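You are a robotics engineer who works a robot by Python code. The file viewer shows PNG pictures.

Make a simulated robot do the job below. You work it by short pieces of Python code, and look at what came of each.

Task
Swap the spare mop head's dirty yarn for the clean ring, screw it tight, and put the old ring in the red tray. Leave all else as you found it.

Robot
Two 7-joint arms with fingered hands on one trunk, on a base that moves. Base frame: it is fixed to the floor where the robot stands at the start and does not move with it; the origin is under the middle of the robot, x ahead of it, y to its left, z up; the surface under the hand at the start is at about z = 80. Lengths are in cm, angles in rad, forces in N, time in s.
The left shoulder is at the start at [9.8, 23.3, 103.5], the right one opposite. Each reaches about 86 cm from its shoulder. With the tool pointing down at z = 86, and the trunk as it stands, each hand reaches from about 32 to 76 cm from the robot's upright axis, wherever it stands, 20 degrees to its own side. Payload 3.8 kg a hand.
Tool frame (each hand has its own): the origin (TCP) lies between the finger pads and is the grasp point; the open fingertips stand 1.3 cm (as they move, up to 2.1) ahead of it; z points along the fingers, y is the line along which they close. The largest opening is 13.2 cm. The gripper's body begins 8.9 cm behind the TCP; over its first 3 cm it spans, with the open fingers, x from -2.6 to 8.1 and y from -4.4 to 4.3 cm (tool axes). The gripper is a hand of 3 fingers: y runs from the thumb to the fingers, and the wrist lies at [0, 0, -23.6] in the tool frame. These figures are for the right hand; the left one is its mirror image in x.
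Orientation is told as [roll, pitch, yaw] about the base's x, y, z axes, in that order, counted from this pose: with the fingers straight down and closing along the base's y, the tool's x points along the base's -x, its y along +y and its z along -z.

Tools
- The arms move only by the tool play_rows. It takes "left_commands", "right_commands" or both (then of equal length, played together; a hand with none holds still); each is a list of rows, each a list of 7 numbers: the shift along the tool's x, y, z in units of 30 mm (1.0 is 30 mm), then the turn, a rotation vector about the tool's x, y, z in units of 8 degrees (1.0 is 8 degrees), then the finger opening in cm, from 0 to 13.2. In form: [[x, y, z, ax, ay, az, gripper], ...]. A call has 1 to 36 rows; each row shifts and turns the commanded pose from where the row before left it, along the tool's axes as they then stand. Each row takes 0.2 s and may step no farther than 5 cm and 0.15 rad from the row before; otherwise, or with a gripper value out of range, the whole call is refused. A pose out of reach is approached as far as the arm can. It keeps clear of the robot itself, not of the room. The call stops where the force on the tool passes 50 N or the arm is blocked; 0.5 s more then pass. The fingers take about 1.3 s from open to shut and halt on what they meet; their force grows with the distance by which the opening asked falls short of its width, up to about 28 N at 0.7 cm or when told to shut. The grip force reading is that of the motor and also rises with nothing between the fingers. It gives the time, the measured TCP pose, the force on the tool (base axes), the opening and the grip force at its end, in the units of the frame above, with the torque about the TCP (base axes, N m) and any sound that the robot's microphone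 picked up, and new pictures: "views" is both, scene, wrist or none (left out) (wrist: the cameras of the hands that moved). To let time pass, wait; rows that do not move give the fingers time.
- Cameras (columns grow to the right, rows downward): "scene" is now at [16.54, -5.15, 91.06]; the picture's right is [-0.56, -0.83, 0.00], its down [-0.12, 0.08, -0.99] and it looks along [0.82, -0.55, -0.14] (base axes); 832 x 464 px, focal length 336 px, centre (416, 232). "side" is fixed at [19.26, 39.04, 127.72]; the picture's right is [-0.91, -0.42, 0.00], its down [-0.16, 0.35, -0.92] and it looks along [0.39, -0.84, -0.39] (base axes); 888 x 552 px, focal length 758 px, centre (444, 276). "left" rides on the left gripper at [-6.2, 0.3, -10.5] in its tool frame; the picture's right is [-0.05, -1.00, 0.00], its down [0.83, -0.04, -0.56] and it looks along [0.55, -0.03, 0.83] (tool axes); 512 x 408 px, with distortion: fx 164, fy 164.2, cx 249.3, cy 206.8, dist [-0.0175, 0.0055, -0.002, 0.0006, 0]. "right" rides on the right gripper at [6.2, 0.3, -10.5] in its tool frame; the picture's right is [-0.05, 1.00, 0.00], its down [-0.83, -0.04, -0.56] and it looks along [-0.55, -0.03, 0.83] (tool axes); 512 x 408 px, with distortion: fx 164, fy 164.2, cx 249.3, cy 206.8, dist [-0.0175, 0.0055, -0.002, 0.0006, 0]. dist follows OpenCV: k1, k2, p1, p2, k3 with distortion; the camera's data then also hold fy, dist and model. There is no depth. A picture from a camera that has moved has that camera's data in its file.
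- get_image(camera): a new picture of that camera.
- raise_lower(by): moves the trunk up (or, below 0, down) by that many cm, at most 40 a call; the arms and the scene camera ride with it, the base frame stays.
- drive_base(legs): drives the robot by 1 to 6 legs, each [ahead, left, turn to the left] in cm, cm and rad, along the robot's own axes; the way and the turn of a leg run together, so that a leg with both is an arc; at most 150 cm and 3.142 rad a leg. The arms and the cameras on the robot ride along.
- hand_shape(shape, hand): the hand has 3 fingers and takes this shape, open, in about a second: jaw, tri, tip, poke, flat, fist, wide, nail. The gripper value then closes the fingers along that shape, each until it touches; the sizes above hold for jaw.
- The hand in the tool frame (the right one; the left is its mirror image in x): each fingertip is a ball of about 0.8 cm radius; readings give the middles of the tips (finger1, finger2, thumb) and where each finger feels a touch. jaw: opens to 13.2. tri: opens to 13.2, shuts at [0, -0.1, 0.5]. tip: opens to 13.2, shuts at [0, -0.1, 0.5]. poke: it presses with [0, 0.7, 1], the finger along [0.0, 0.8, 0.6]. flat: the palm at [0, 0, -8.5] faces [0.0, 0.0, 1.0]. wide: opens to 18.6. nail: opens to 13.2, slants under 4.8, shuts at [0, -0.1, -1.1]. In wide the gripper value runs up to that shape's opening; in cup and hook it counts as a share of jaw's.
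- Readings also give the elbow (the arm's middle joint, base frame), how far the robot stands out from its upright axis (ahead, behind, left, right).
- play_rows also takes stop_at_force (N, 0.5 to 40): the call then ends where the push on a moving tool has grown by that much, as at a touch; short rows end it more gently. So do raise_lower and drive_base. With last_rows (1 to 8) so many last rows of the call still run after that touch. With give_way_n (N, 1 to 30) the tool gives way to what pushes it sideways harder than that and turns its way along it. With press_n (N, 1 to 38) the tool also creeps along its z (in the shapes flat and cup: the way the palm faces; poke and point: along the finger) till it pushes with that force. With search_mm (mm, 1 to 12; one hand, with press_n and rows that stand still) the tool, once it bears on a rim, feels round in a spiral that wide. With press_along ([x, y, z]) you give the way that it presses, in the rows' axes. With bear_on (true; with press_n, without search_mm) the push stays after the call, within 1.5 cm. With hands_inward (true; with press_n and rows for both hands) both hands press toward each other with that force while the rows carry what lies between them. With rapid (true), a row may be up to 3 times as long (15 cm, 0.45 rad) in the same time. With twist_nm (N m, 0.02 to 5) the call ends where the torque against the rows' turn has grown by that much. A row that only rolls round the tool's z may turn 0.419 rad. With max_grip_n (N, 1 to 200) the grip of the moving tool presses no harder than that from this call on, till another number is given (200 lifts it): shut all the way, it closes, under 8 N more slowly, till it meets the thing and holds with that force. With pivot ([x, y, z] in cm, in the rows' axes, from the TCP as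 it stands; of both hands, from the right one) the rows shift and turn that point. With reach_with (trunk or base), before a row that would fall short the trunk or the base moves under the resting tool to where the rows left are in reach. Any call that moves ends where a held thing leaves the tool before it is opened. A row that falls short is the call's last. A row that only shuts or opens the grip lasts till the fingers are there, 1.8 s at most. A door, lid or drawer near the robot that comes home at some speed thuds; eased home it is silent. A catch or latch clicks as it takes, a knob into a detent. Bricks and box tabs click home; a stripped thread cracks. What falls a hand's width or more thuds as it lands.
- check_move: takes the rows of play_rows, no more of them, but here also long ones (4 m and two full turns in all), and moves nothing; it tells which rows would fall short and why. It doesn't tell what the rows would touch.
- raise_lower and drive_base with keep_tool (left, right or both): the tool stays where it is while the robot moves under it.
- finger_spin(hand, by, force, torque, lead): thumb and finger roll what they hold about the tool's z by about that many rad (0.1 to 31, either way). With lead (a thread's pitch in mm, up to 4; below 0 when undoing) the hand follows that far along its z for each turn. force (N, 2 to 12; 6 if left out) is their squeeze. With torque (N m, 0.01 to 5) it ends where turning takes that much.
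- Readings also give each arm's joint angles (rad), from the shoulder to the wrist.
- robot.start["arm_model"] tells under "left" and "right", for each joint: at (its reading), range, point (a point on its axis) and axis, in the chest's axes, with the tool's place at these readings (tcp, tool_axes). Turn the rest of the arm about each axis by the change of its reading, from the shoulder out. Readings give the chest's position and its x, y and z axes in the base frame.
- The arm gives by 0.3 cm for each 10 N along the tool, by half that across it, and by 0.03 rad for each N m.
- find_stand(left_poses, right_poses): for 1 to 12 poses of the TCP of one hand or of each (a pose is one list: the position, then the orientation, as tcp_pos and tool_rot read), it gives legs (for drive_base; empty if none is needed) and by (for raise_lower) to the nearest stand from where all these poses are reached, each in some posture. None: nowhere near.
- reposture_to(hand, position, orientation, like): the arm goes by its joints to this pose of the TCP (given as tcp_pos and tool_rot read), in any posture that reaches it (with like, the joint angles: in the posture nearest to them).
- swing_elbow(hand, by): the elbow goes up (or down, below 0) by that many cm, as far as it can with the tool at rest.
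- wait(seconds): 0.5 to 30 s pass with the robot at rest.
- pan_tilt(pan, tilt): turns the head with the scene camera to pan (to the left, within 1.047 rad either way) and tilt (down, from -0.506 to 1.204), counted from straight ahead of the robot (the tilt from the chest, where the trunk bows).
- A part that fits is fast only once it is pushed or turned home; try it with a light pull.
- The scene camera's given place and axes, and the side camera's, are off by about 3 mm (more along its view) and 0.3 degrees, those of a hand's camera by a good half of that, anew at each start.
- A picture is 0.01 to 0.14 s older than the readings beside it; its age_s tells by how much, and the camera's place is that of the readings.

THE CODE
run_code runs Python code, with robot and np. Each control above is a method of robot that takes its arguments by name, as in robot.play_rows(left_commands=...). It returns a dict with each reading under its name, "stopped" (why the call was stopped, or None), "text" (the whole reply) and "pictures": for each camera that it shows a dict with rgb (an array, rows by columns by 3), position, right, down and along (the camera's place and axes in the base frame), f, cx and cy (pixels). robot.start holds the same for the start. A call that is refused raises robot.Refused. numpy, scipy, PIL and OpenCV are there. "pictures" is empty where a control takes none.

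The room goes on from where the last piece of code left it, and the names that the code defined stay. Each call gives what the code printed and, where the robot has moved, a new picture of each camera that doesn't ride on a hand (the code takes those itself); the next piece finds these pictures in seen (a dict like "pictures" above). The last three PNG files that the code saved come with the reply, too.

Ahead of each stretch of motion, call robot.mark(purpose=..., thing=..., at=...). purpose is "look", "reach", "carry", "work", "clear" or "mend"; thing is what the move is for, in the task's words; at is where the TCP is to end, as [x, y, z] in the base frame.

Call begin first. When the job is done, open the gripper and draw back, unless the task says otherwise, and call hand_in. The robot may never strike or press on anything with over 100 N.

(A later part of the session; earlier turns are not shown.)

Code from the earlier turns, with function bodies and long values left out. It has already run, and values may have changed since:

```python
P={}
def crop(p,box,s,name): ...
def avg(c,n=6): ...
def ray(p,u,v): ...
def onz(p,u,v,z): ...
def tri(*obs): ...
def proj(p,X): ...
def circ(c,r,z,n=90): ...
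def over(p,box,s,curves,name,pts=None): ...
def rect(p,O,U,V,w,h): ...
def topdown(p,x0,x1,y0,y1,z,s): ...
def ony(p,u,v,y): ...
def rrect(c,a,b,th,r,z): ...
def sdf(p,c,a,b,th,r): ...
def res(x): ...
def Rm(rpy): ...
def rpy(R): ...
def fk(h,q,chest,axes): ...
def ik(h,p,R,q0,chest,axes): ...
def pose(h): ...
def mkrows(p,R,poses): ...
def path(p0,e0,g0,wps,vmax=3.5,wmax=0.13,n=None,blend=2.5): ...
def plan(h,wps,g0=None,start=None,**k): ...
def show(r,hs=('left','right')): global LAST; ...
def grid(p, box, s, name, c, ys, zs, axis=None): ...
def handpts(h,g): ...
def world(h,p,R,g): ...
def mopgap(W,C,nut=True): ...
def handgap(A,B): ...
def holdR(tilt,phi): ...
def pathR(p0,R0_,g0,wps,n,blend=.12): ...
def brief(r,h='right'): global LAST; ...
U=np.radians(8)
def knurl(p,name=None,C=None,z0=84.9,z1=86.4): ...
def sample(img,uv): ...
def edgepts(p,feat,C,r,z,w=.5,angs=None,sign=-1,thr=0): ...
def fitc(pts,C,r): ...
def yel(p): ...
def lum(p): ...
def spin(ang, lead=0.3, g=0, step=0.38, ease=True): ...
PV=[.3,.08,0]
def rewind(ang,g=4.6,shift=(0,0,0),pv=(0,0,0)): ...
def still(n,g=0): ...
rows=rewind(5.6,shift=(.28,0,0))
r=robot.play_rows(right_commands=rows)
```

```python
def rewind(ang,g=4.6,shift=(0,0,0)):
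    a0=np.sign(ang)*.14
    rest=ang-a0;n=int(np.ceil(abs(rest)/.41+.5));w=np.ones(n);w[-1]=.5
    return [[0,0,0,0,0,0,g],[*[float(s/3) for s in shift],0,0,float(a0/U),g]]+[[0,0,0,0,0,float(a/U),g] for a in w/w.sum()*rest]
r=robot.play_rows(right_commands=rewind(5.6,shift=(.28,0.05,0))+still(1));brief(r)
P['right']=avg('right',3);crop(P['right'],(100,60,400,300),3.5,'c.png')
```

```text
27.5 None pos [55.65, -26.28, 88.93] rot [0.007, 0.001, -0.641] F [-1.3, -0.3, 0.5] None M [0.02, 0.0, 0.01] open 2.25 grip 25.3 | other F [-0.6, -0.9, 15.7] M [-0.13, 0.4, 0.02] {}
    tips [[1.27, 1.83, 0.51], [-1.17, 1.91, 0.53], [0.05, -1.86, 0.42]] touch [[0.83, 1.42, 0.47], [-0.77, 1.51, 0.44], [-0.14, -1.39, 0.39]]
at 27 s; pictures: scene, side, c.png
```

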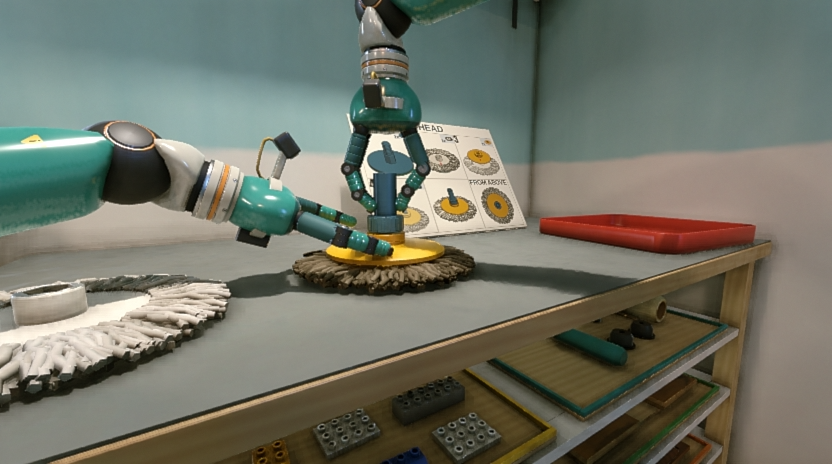

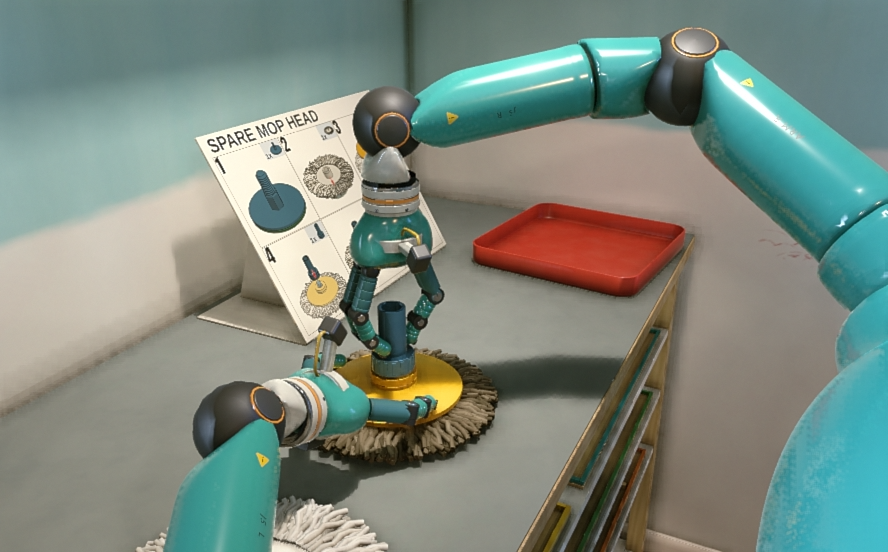

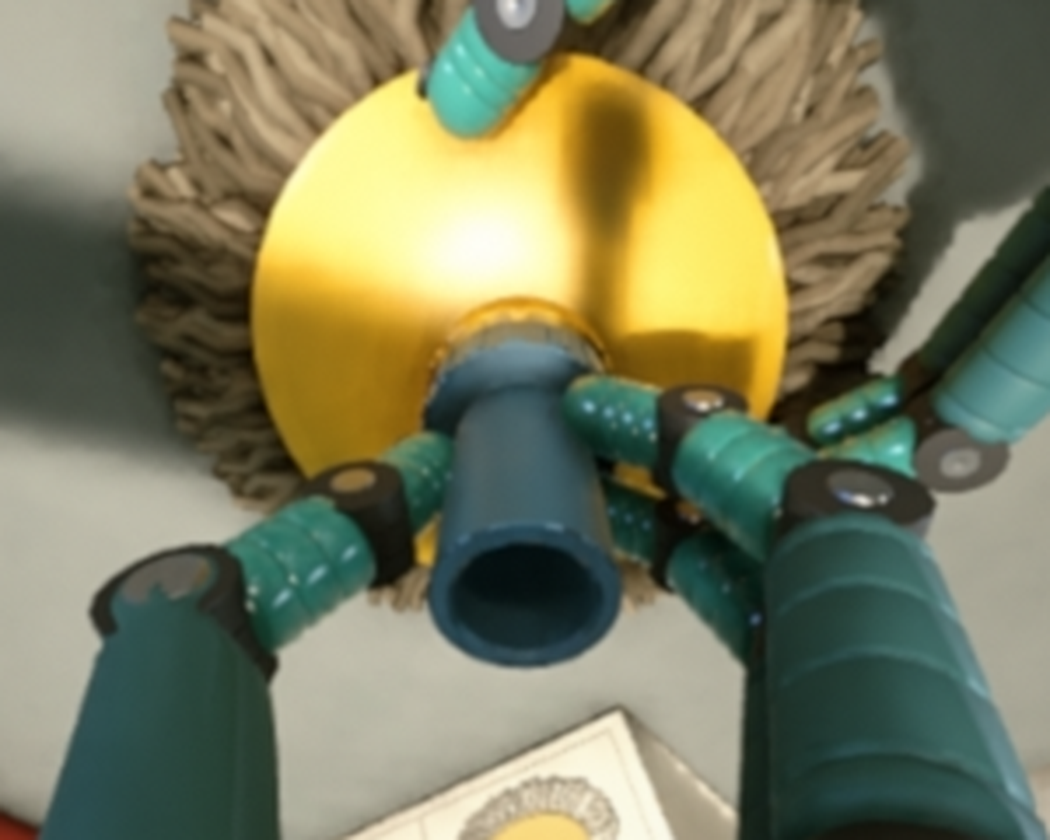

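```python
PV=[-.03,.08,0]
r=robot.play_rows(right_commands=spin(-5.6,lead=.42,step=.4)+still(3),pivot=PV);brief(r)
for c in ['scene','left']: P[c]=avg(c,3)
crop(P['left'],(100,0,400,300),3.5,'b.png');crop(P['scene'],(300,160,470,300),7,'a.png')
```

```text
31.1 None pos [55.82, -26.27, 89.22] rot [0.005, 0.006, -1.326] F [0.1, 1.1, -7.4] [-0.19, 0.99, -7.56] M [0.01, -0.01, -0.02] open 2.22 grip 27.5 | other F [-0.7, 0.1, 17.0] M [-0.15, 0.41, 0.02] {}
    tips [[1.23, 1.65, 0.49], [-1.17, 1.91, 0.53], [0.05, -1.86, 0.42]] touch [[0.85, 1.31, 0.46], [-0.9, 1.46, 0.49], [-0.23, -1.3, 0.39]]
at 31 s; pictures: scene, side, b.png, a.png
```

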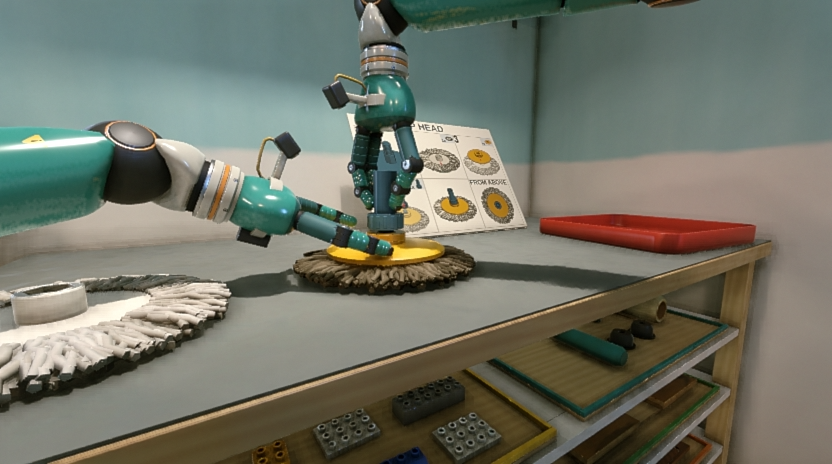

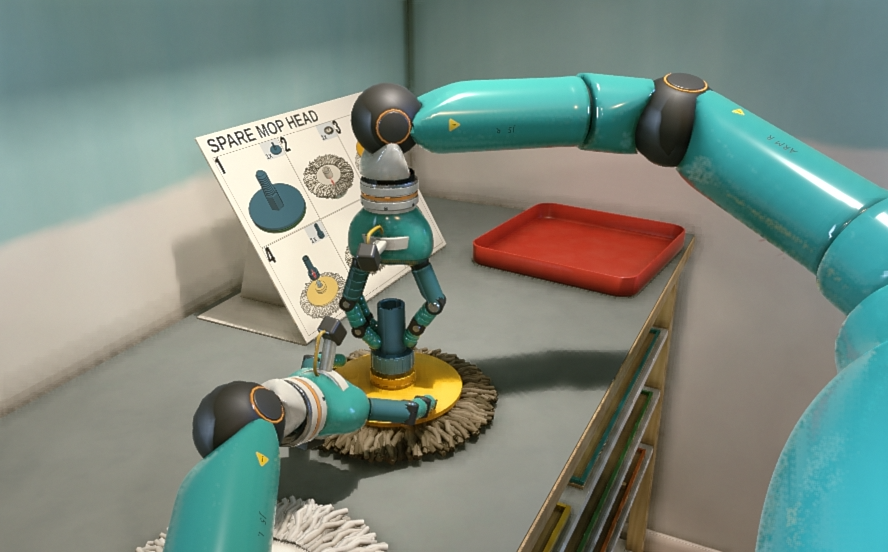

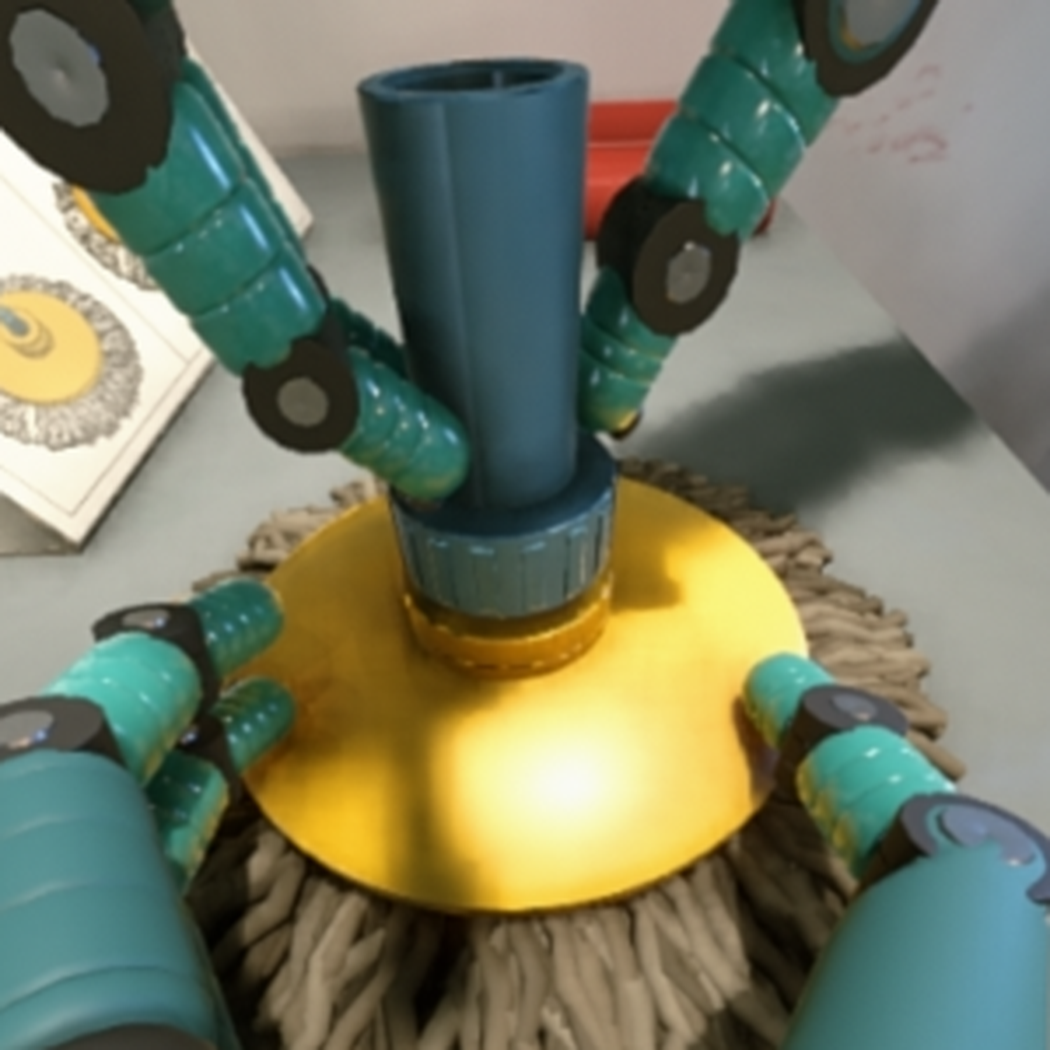

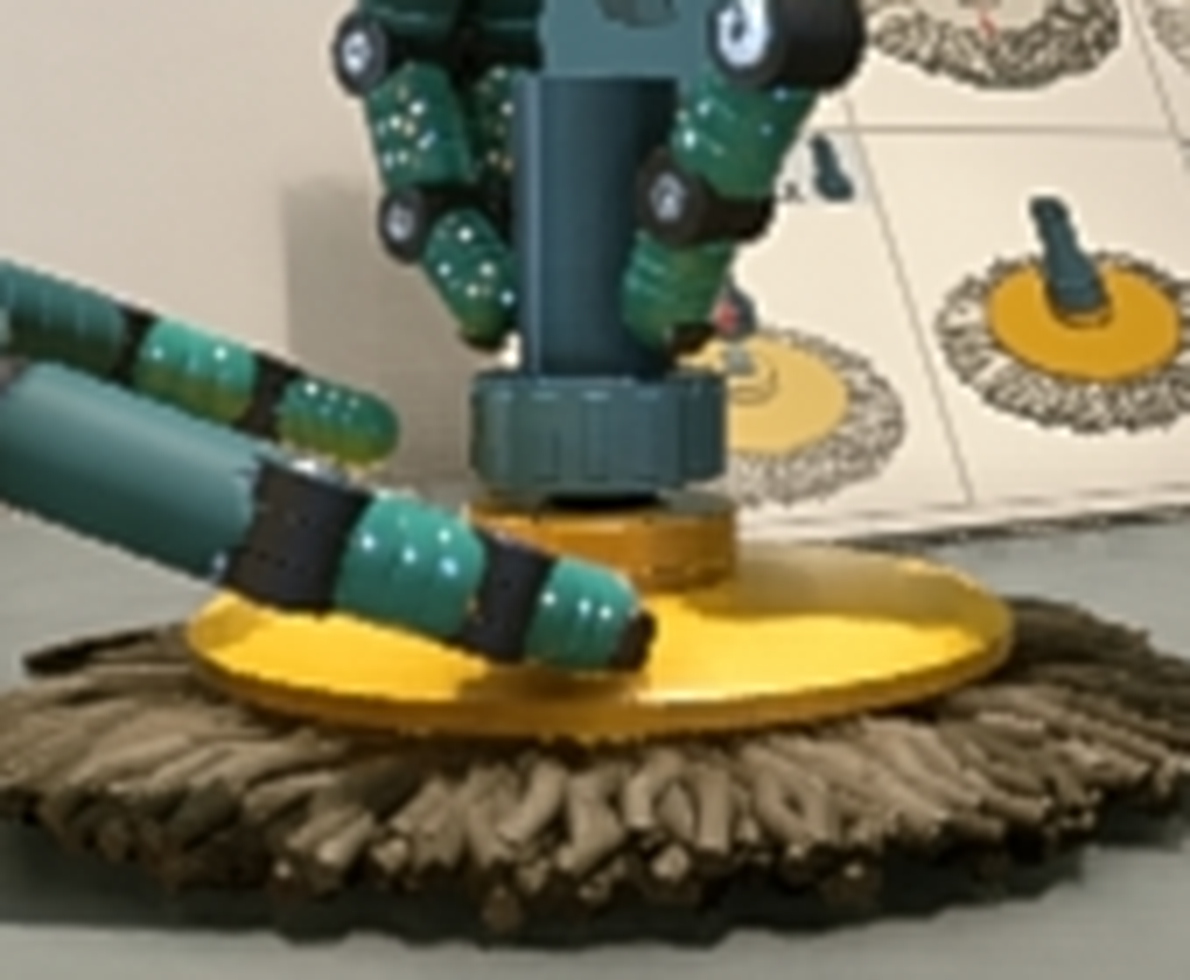

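```python
r=robot.play_rows(right_commands=rewind(5.6,g=4.2,shift=(-.08,0,0))+still(1));brief(r)
PV=[0,.08,0]
r=robot.play_rows(right_commands=spin(-5.6,lead=.32,step=.4)+still(3),pivot=PV);brief(r)
for c in ['scene','left']: P[c]=avg(c,3)
crop(P['left'],(100,0,400,300),3.5,'b.png');crop(P['scene'],(300,160,470,300),7,'a.png')
```

```text
38.2 None pos [55.75, -26.33, 89.46] rot [0.004, 0.003, -0.643] F [-0.9, 0.7, -1.0] None M [0.02, 0.01, 0.02] open 2.21 grip 19.2 | other F [0.3, -1.1, 14.9] M [-0.12, 0.43, 0.03] {}
    tips [[1.19, 1.55, 0.41], [-1.22, 2.0, 0.46], [-0.01, -2.04, 0.44]] touch [[0.75, 1.27, 0.54], [-1.01, 1.47, 0.51], [-0.21, -1.48, 0.41]]
41.9 None pos [55.6, -26.19, 89.65] rot [0.007, 0.007, -1.324] F [-3.4, 4.5, 0.3] [-3.55, 4.32, -0.47] M [0.0, -0.02, -0.03] open 2.27 grip 28.6 | other F [-1.8, -1.6, 14.6] M [-0.13, 0.51, -0.06] {}
    tips [[1.16, 1.5, 0.41], [-1.23, 1.87, 0.55], [0.04, -1.89, 0.32]] touch [[0.8, 1.09, 0.41], [-1.03, 1.49, 0.53], [-0.19, -1.42, 0.37]]
at 42 s; pictures: scene, side, b.png, a.png
```

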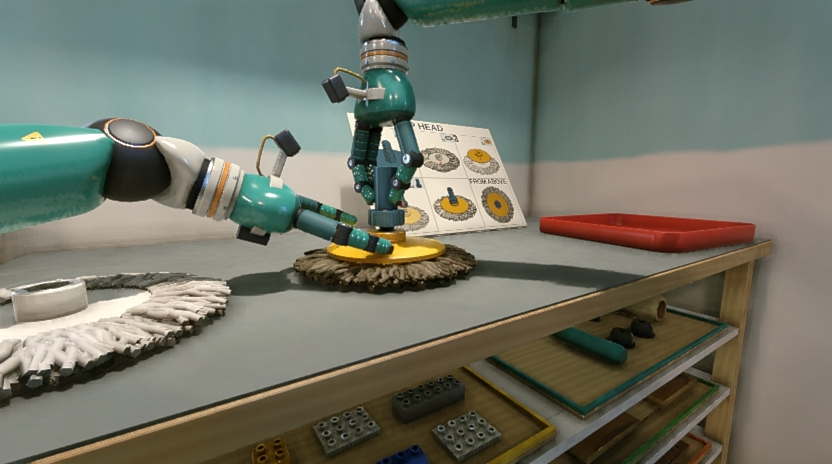

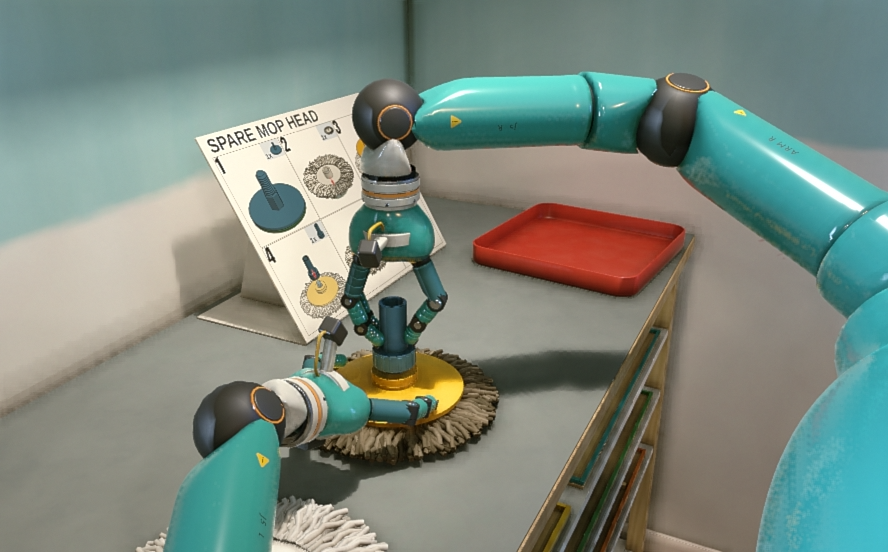

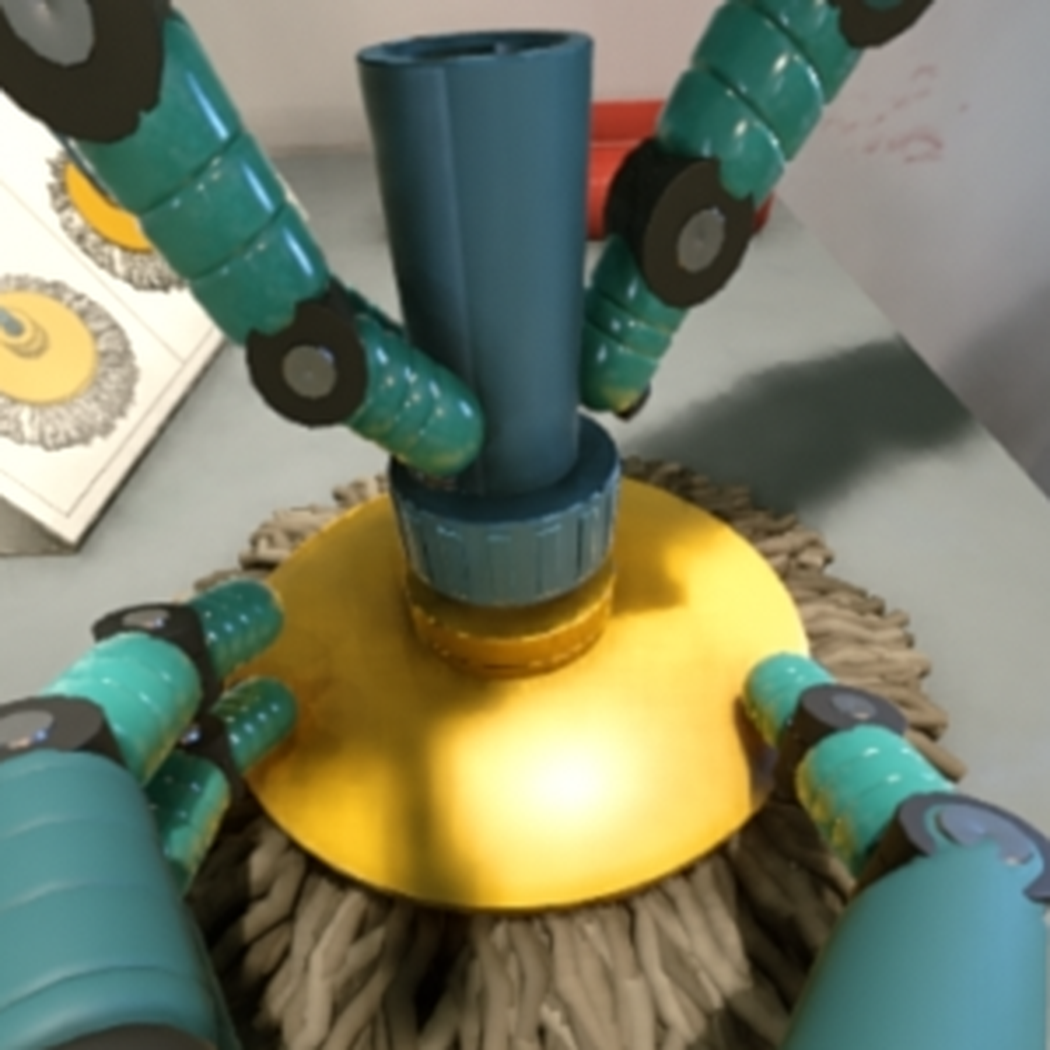

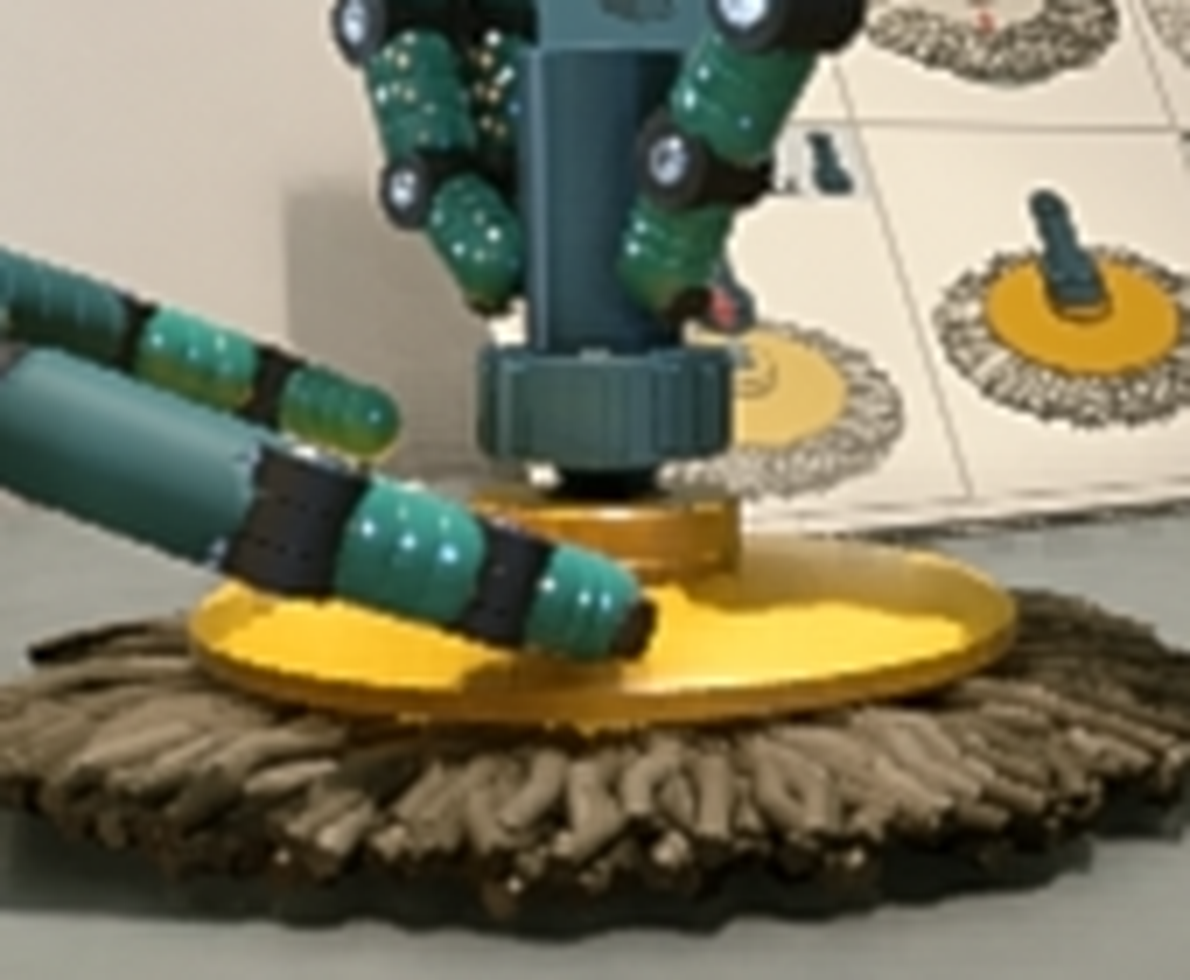

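```python
def axis_in_hand(r,h='right'):
    T=np.array(r[h+'_fingertips'])[:,:2]
    A=2*(T[:2]-T[2]);b=(T[:2]**2).sum(1)-(T[2]**2).sum();return np.linalg.solve(A,b)
print(axis_in_hand(r))
p,R=pose('right');d=R.T@np.array([-.08,.1,0])
robot.mark(purpose='work',thing="light pull on the socket nut to see if it is off the thread",at=[55.6,-26.2,90.2])
r=robot.play_rows(right_commands=[[d[0]/3,d[1]/3,-.03,0,0,0,0]]+[[0,0,-.03,0,0,0,0]]*4,stop_at_force=3);brief(r)
for c in ['scene','left']: P[c]=avg(c,3)
crop(P['scene'],(300,160,470,300),7,'a.png')
```

```text
[-0.281  0.096]
43.1 stopped in row 3 (right hand): the force on the tool changed by as much as was asked; the commanded pose now lies on the row's line, as far along as the tool got pos [55.58, -26.17, 89.65] rot [0.007, 0.004, -1.327] F [-0.7, 1.7, -0.8] None M [-0.01, -0.04, -0.05] open 2.27 grip 27.7 | other F [-1.8, 0.2, 15.6] M [-0.14, 0.47, -0.05] {}
    tips [[1.16, 1.5, 0.41], [-1.14, 2.01, 0.46], [0.04, -1.89, 0.32]] touch [[0.84, 1.12, 0.45], [-1.07, 1.53, 0.45], [-0.18, -1.41, 0.35]]
at 43 s; pictures: scene, side, a.png
```

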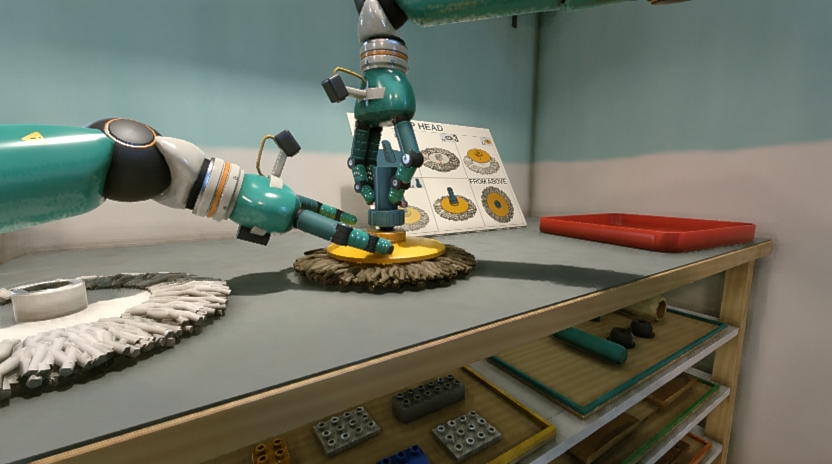

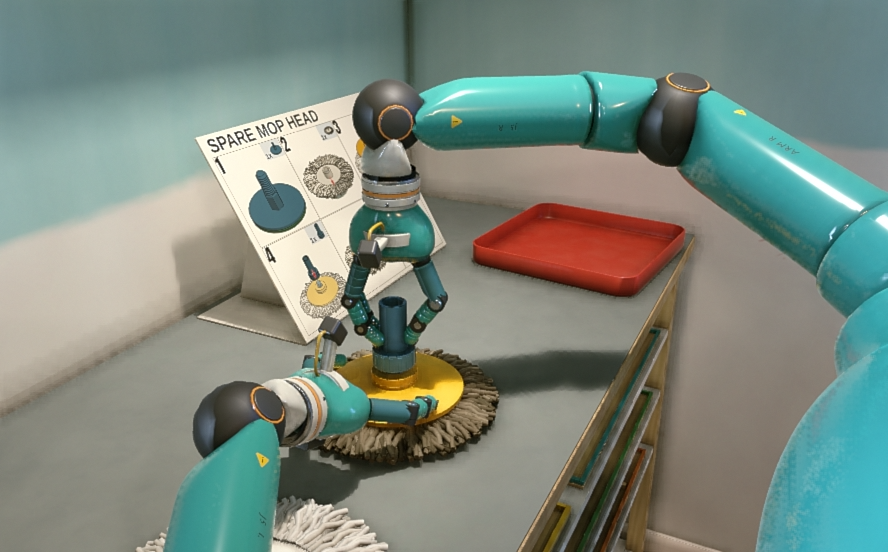

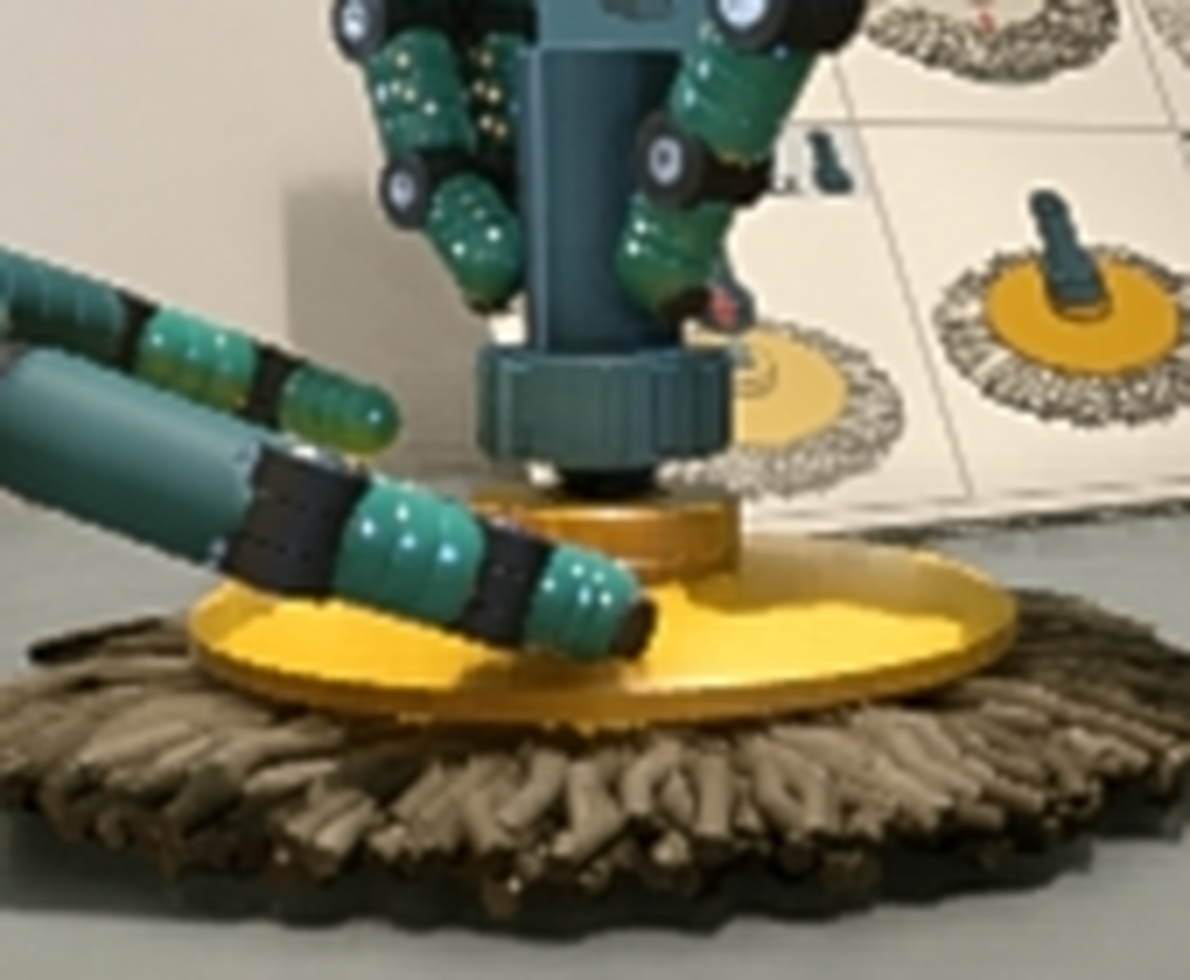

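```python
robot.mark(purpose='work',thing="unscrew the socket nut",at=[55.7,-26.4,90.0])
r=robot.play_rows(right_commands=rewind(5.6,g=4.2,shift=(-.3,0.05,0.1))+still(1));brief(r)
PV=[*map(float,axis_in_hand(r)),0];print(PV)
r=robot.play_rows(right_commands=spin(-5.6,lead=.40,step=.4)+still(3),pivot=PV);brief(r)
for c in ['scene','left']: P[c]=avg(c,3)
crop(P['left'],(100,0,400,300),3.5,'b.png');crop(P['scene'],(300,160,470,300),7,'a.png')
```

```text
49.1 None pos [55.74, -26.42, 89.58] rot [0.004, 0.0, -0.635] F [2.0, 0.7, 0.8] None M [0.03, -0.03, 0.02] open 2.42 grip 27.9 | other F [-1.9, -0.5, 15.6] M [-0.13, 0.43, -0.05] {}
    tips [[1.16, 1.84, 0.38], [-1.21, 1.76, 0.43], [0.04, -1.89, 0.32]] touch [[1.0, 1.4, 0.39], [-0.86, 1.33, 0.46], [0.05, -1.29, 0.33]]
[0.030834523741500575, 0.1459022341580482, 0]
52.8 None pos [55.85, -26.35, 89.95] rot [0.004, 0.001, -1.322] F [0.7, 0.0, -0.8] [0.34, 0.05, -0.48] M [-0.01, -0.01, 0.01] open 2.41 grip 27.6 | other F [-1.4, -0.5, 16.9] M [-0.12, 0.54, 0.0] {}
    tips [[1.21, 1.85, 0.5], [-1.21, 1.76, 0.43], [0.04, -1.89, 0.32]] touch [[0.87, 1.39, 0.53], [-0.85, 1.31, 0.45], [-0.04, -1.39, 0.27]]
at 53 s; pictures: scene, side, b.png, a.png
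```

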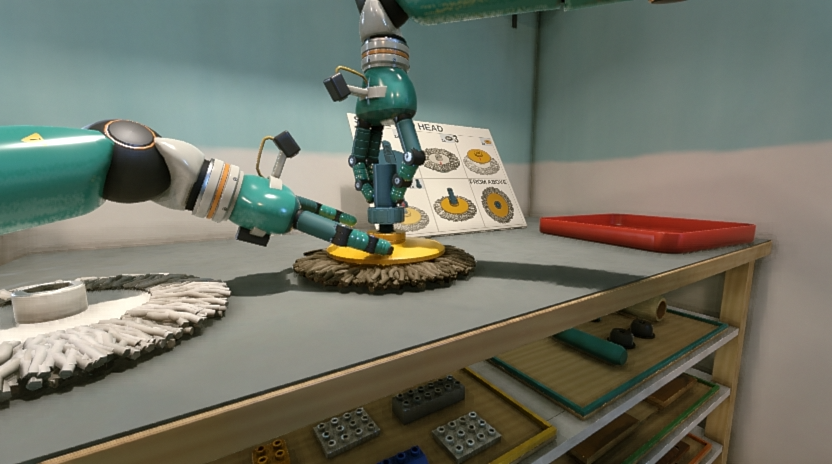

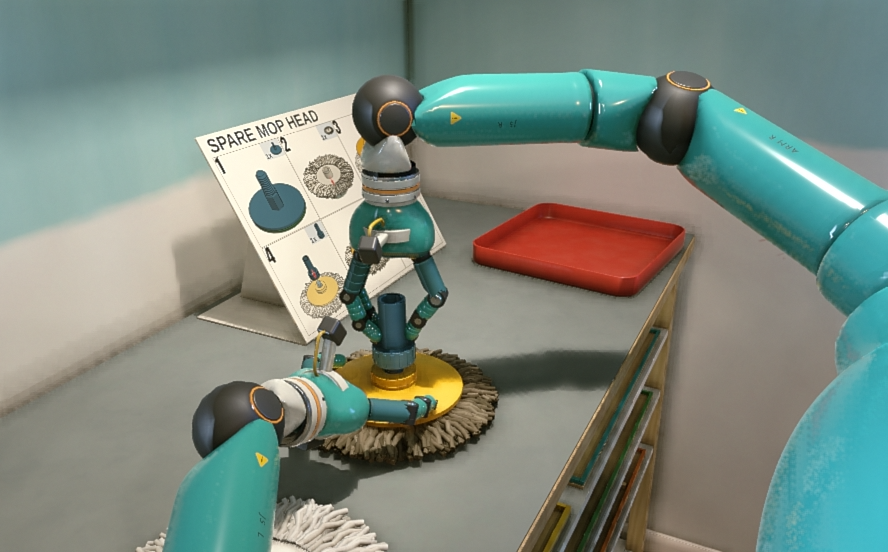

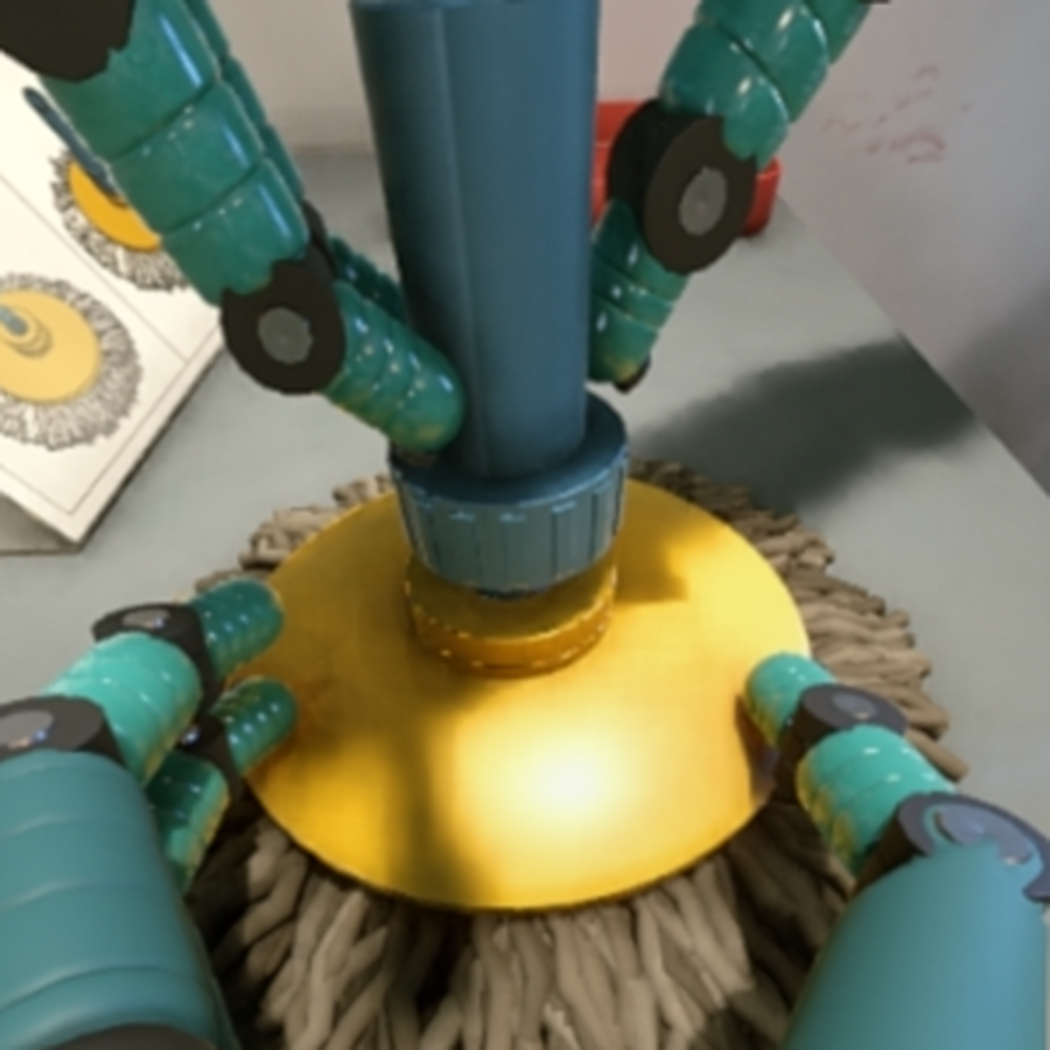

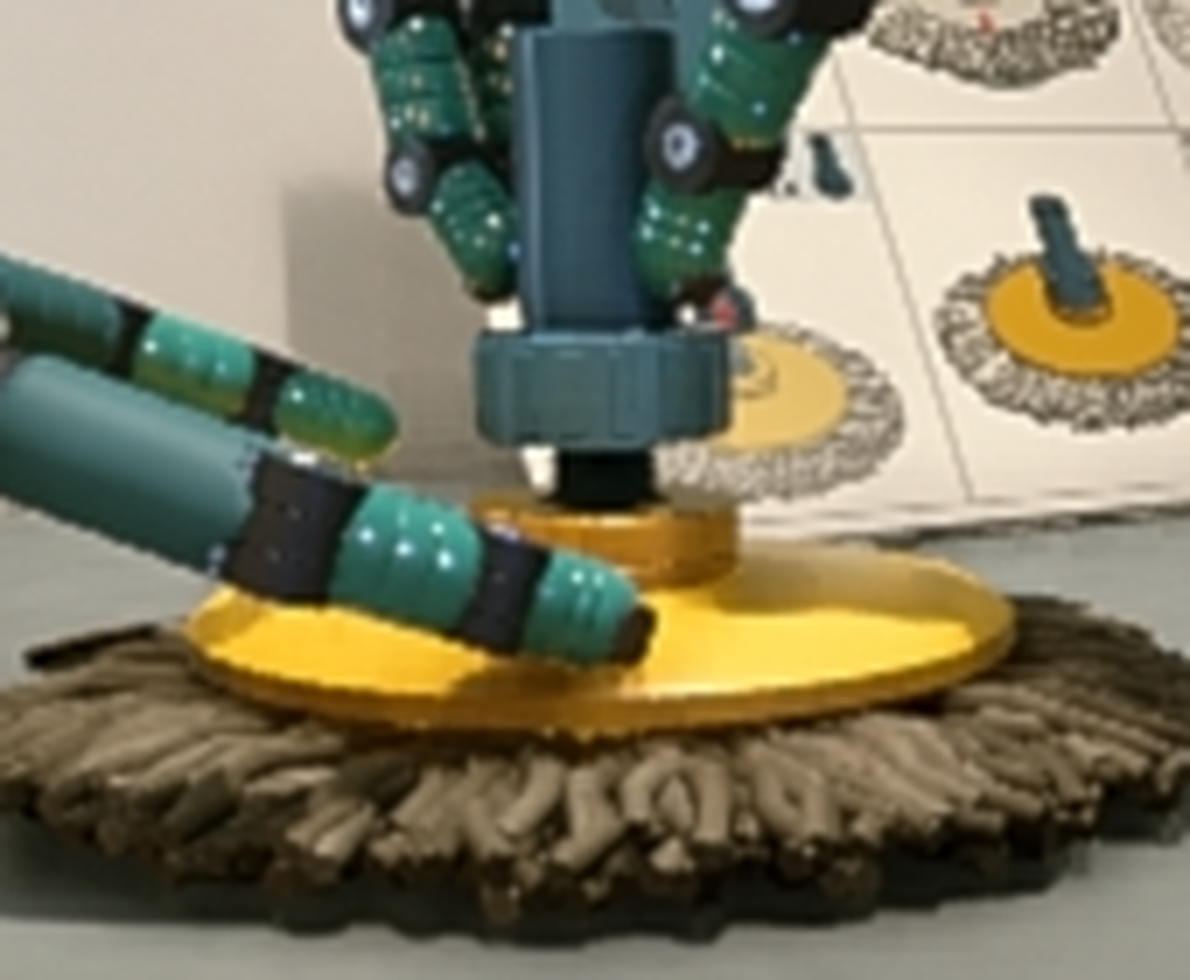

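```python
robot.mark(purpose='carry',thing="the socket nut, off the stud",at=[55.85,-26.35,92.5])
r=robot.play_rows(right_commands=[[0,0,-.05,0,0,0,0]]*2+[[0,0,-.15,0,0,0,0]]*5,stop_at_force=3);brief(r)
for c in ['scene','left','right']: P[c]=avg(c,3)
crop(P['left'],(100,0,400,300),3.5,'b.png');crop(P['scene'],(300,130,470,300),6,'a.png');crop(P['right'],(100,60,400,300),3.5,'c.png')
NUTOFF=dict(P);NUTOFFr=dict(r)
```

```text
54.7 None pos [55.78, -26.45, 92.61] rot [0.004, 0.002, -1.326] F [-1.0, -0.8, -0.2] None M [0.02, 0.02, 0.0] open 2.41 grip 28.2 | other F [-2.1, -0.2, 15.3] M [-0.12, 0.42, 0.02] {}
    tips [[1.21, 1.85, 0.5], [-1.21, 1.76, 0.43], [0.04, -1.89, 0.32]] touch [[0.83, 1.4, 0.5], [-0.98, 1.32, 0.52], [-0.01, -1.43, 0.28]]
at 55 s; pictures: scene, side, b.png, a.png, c.png
```

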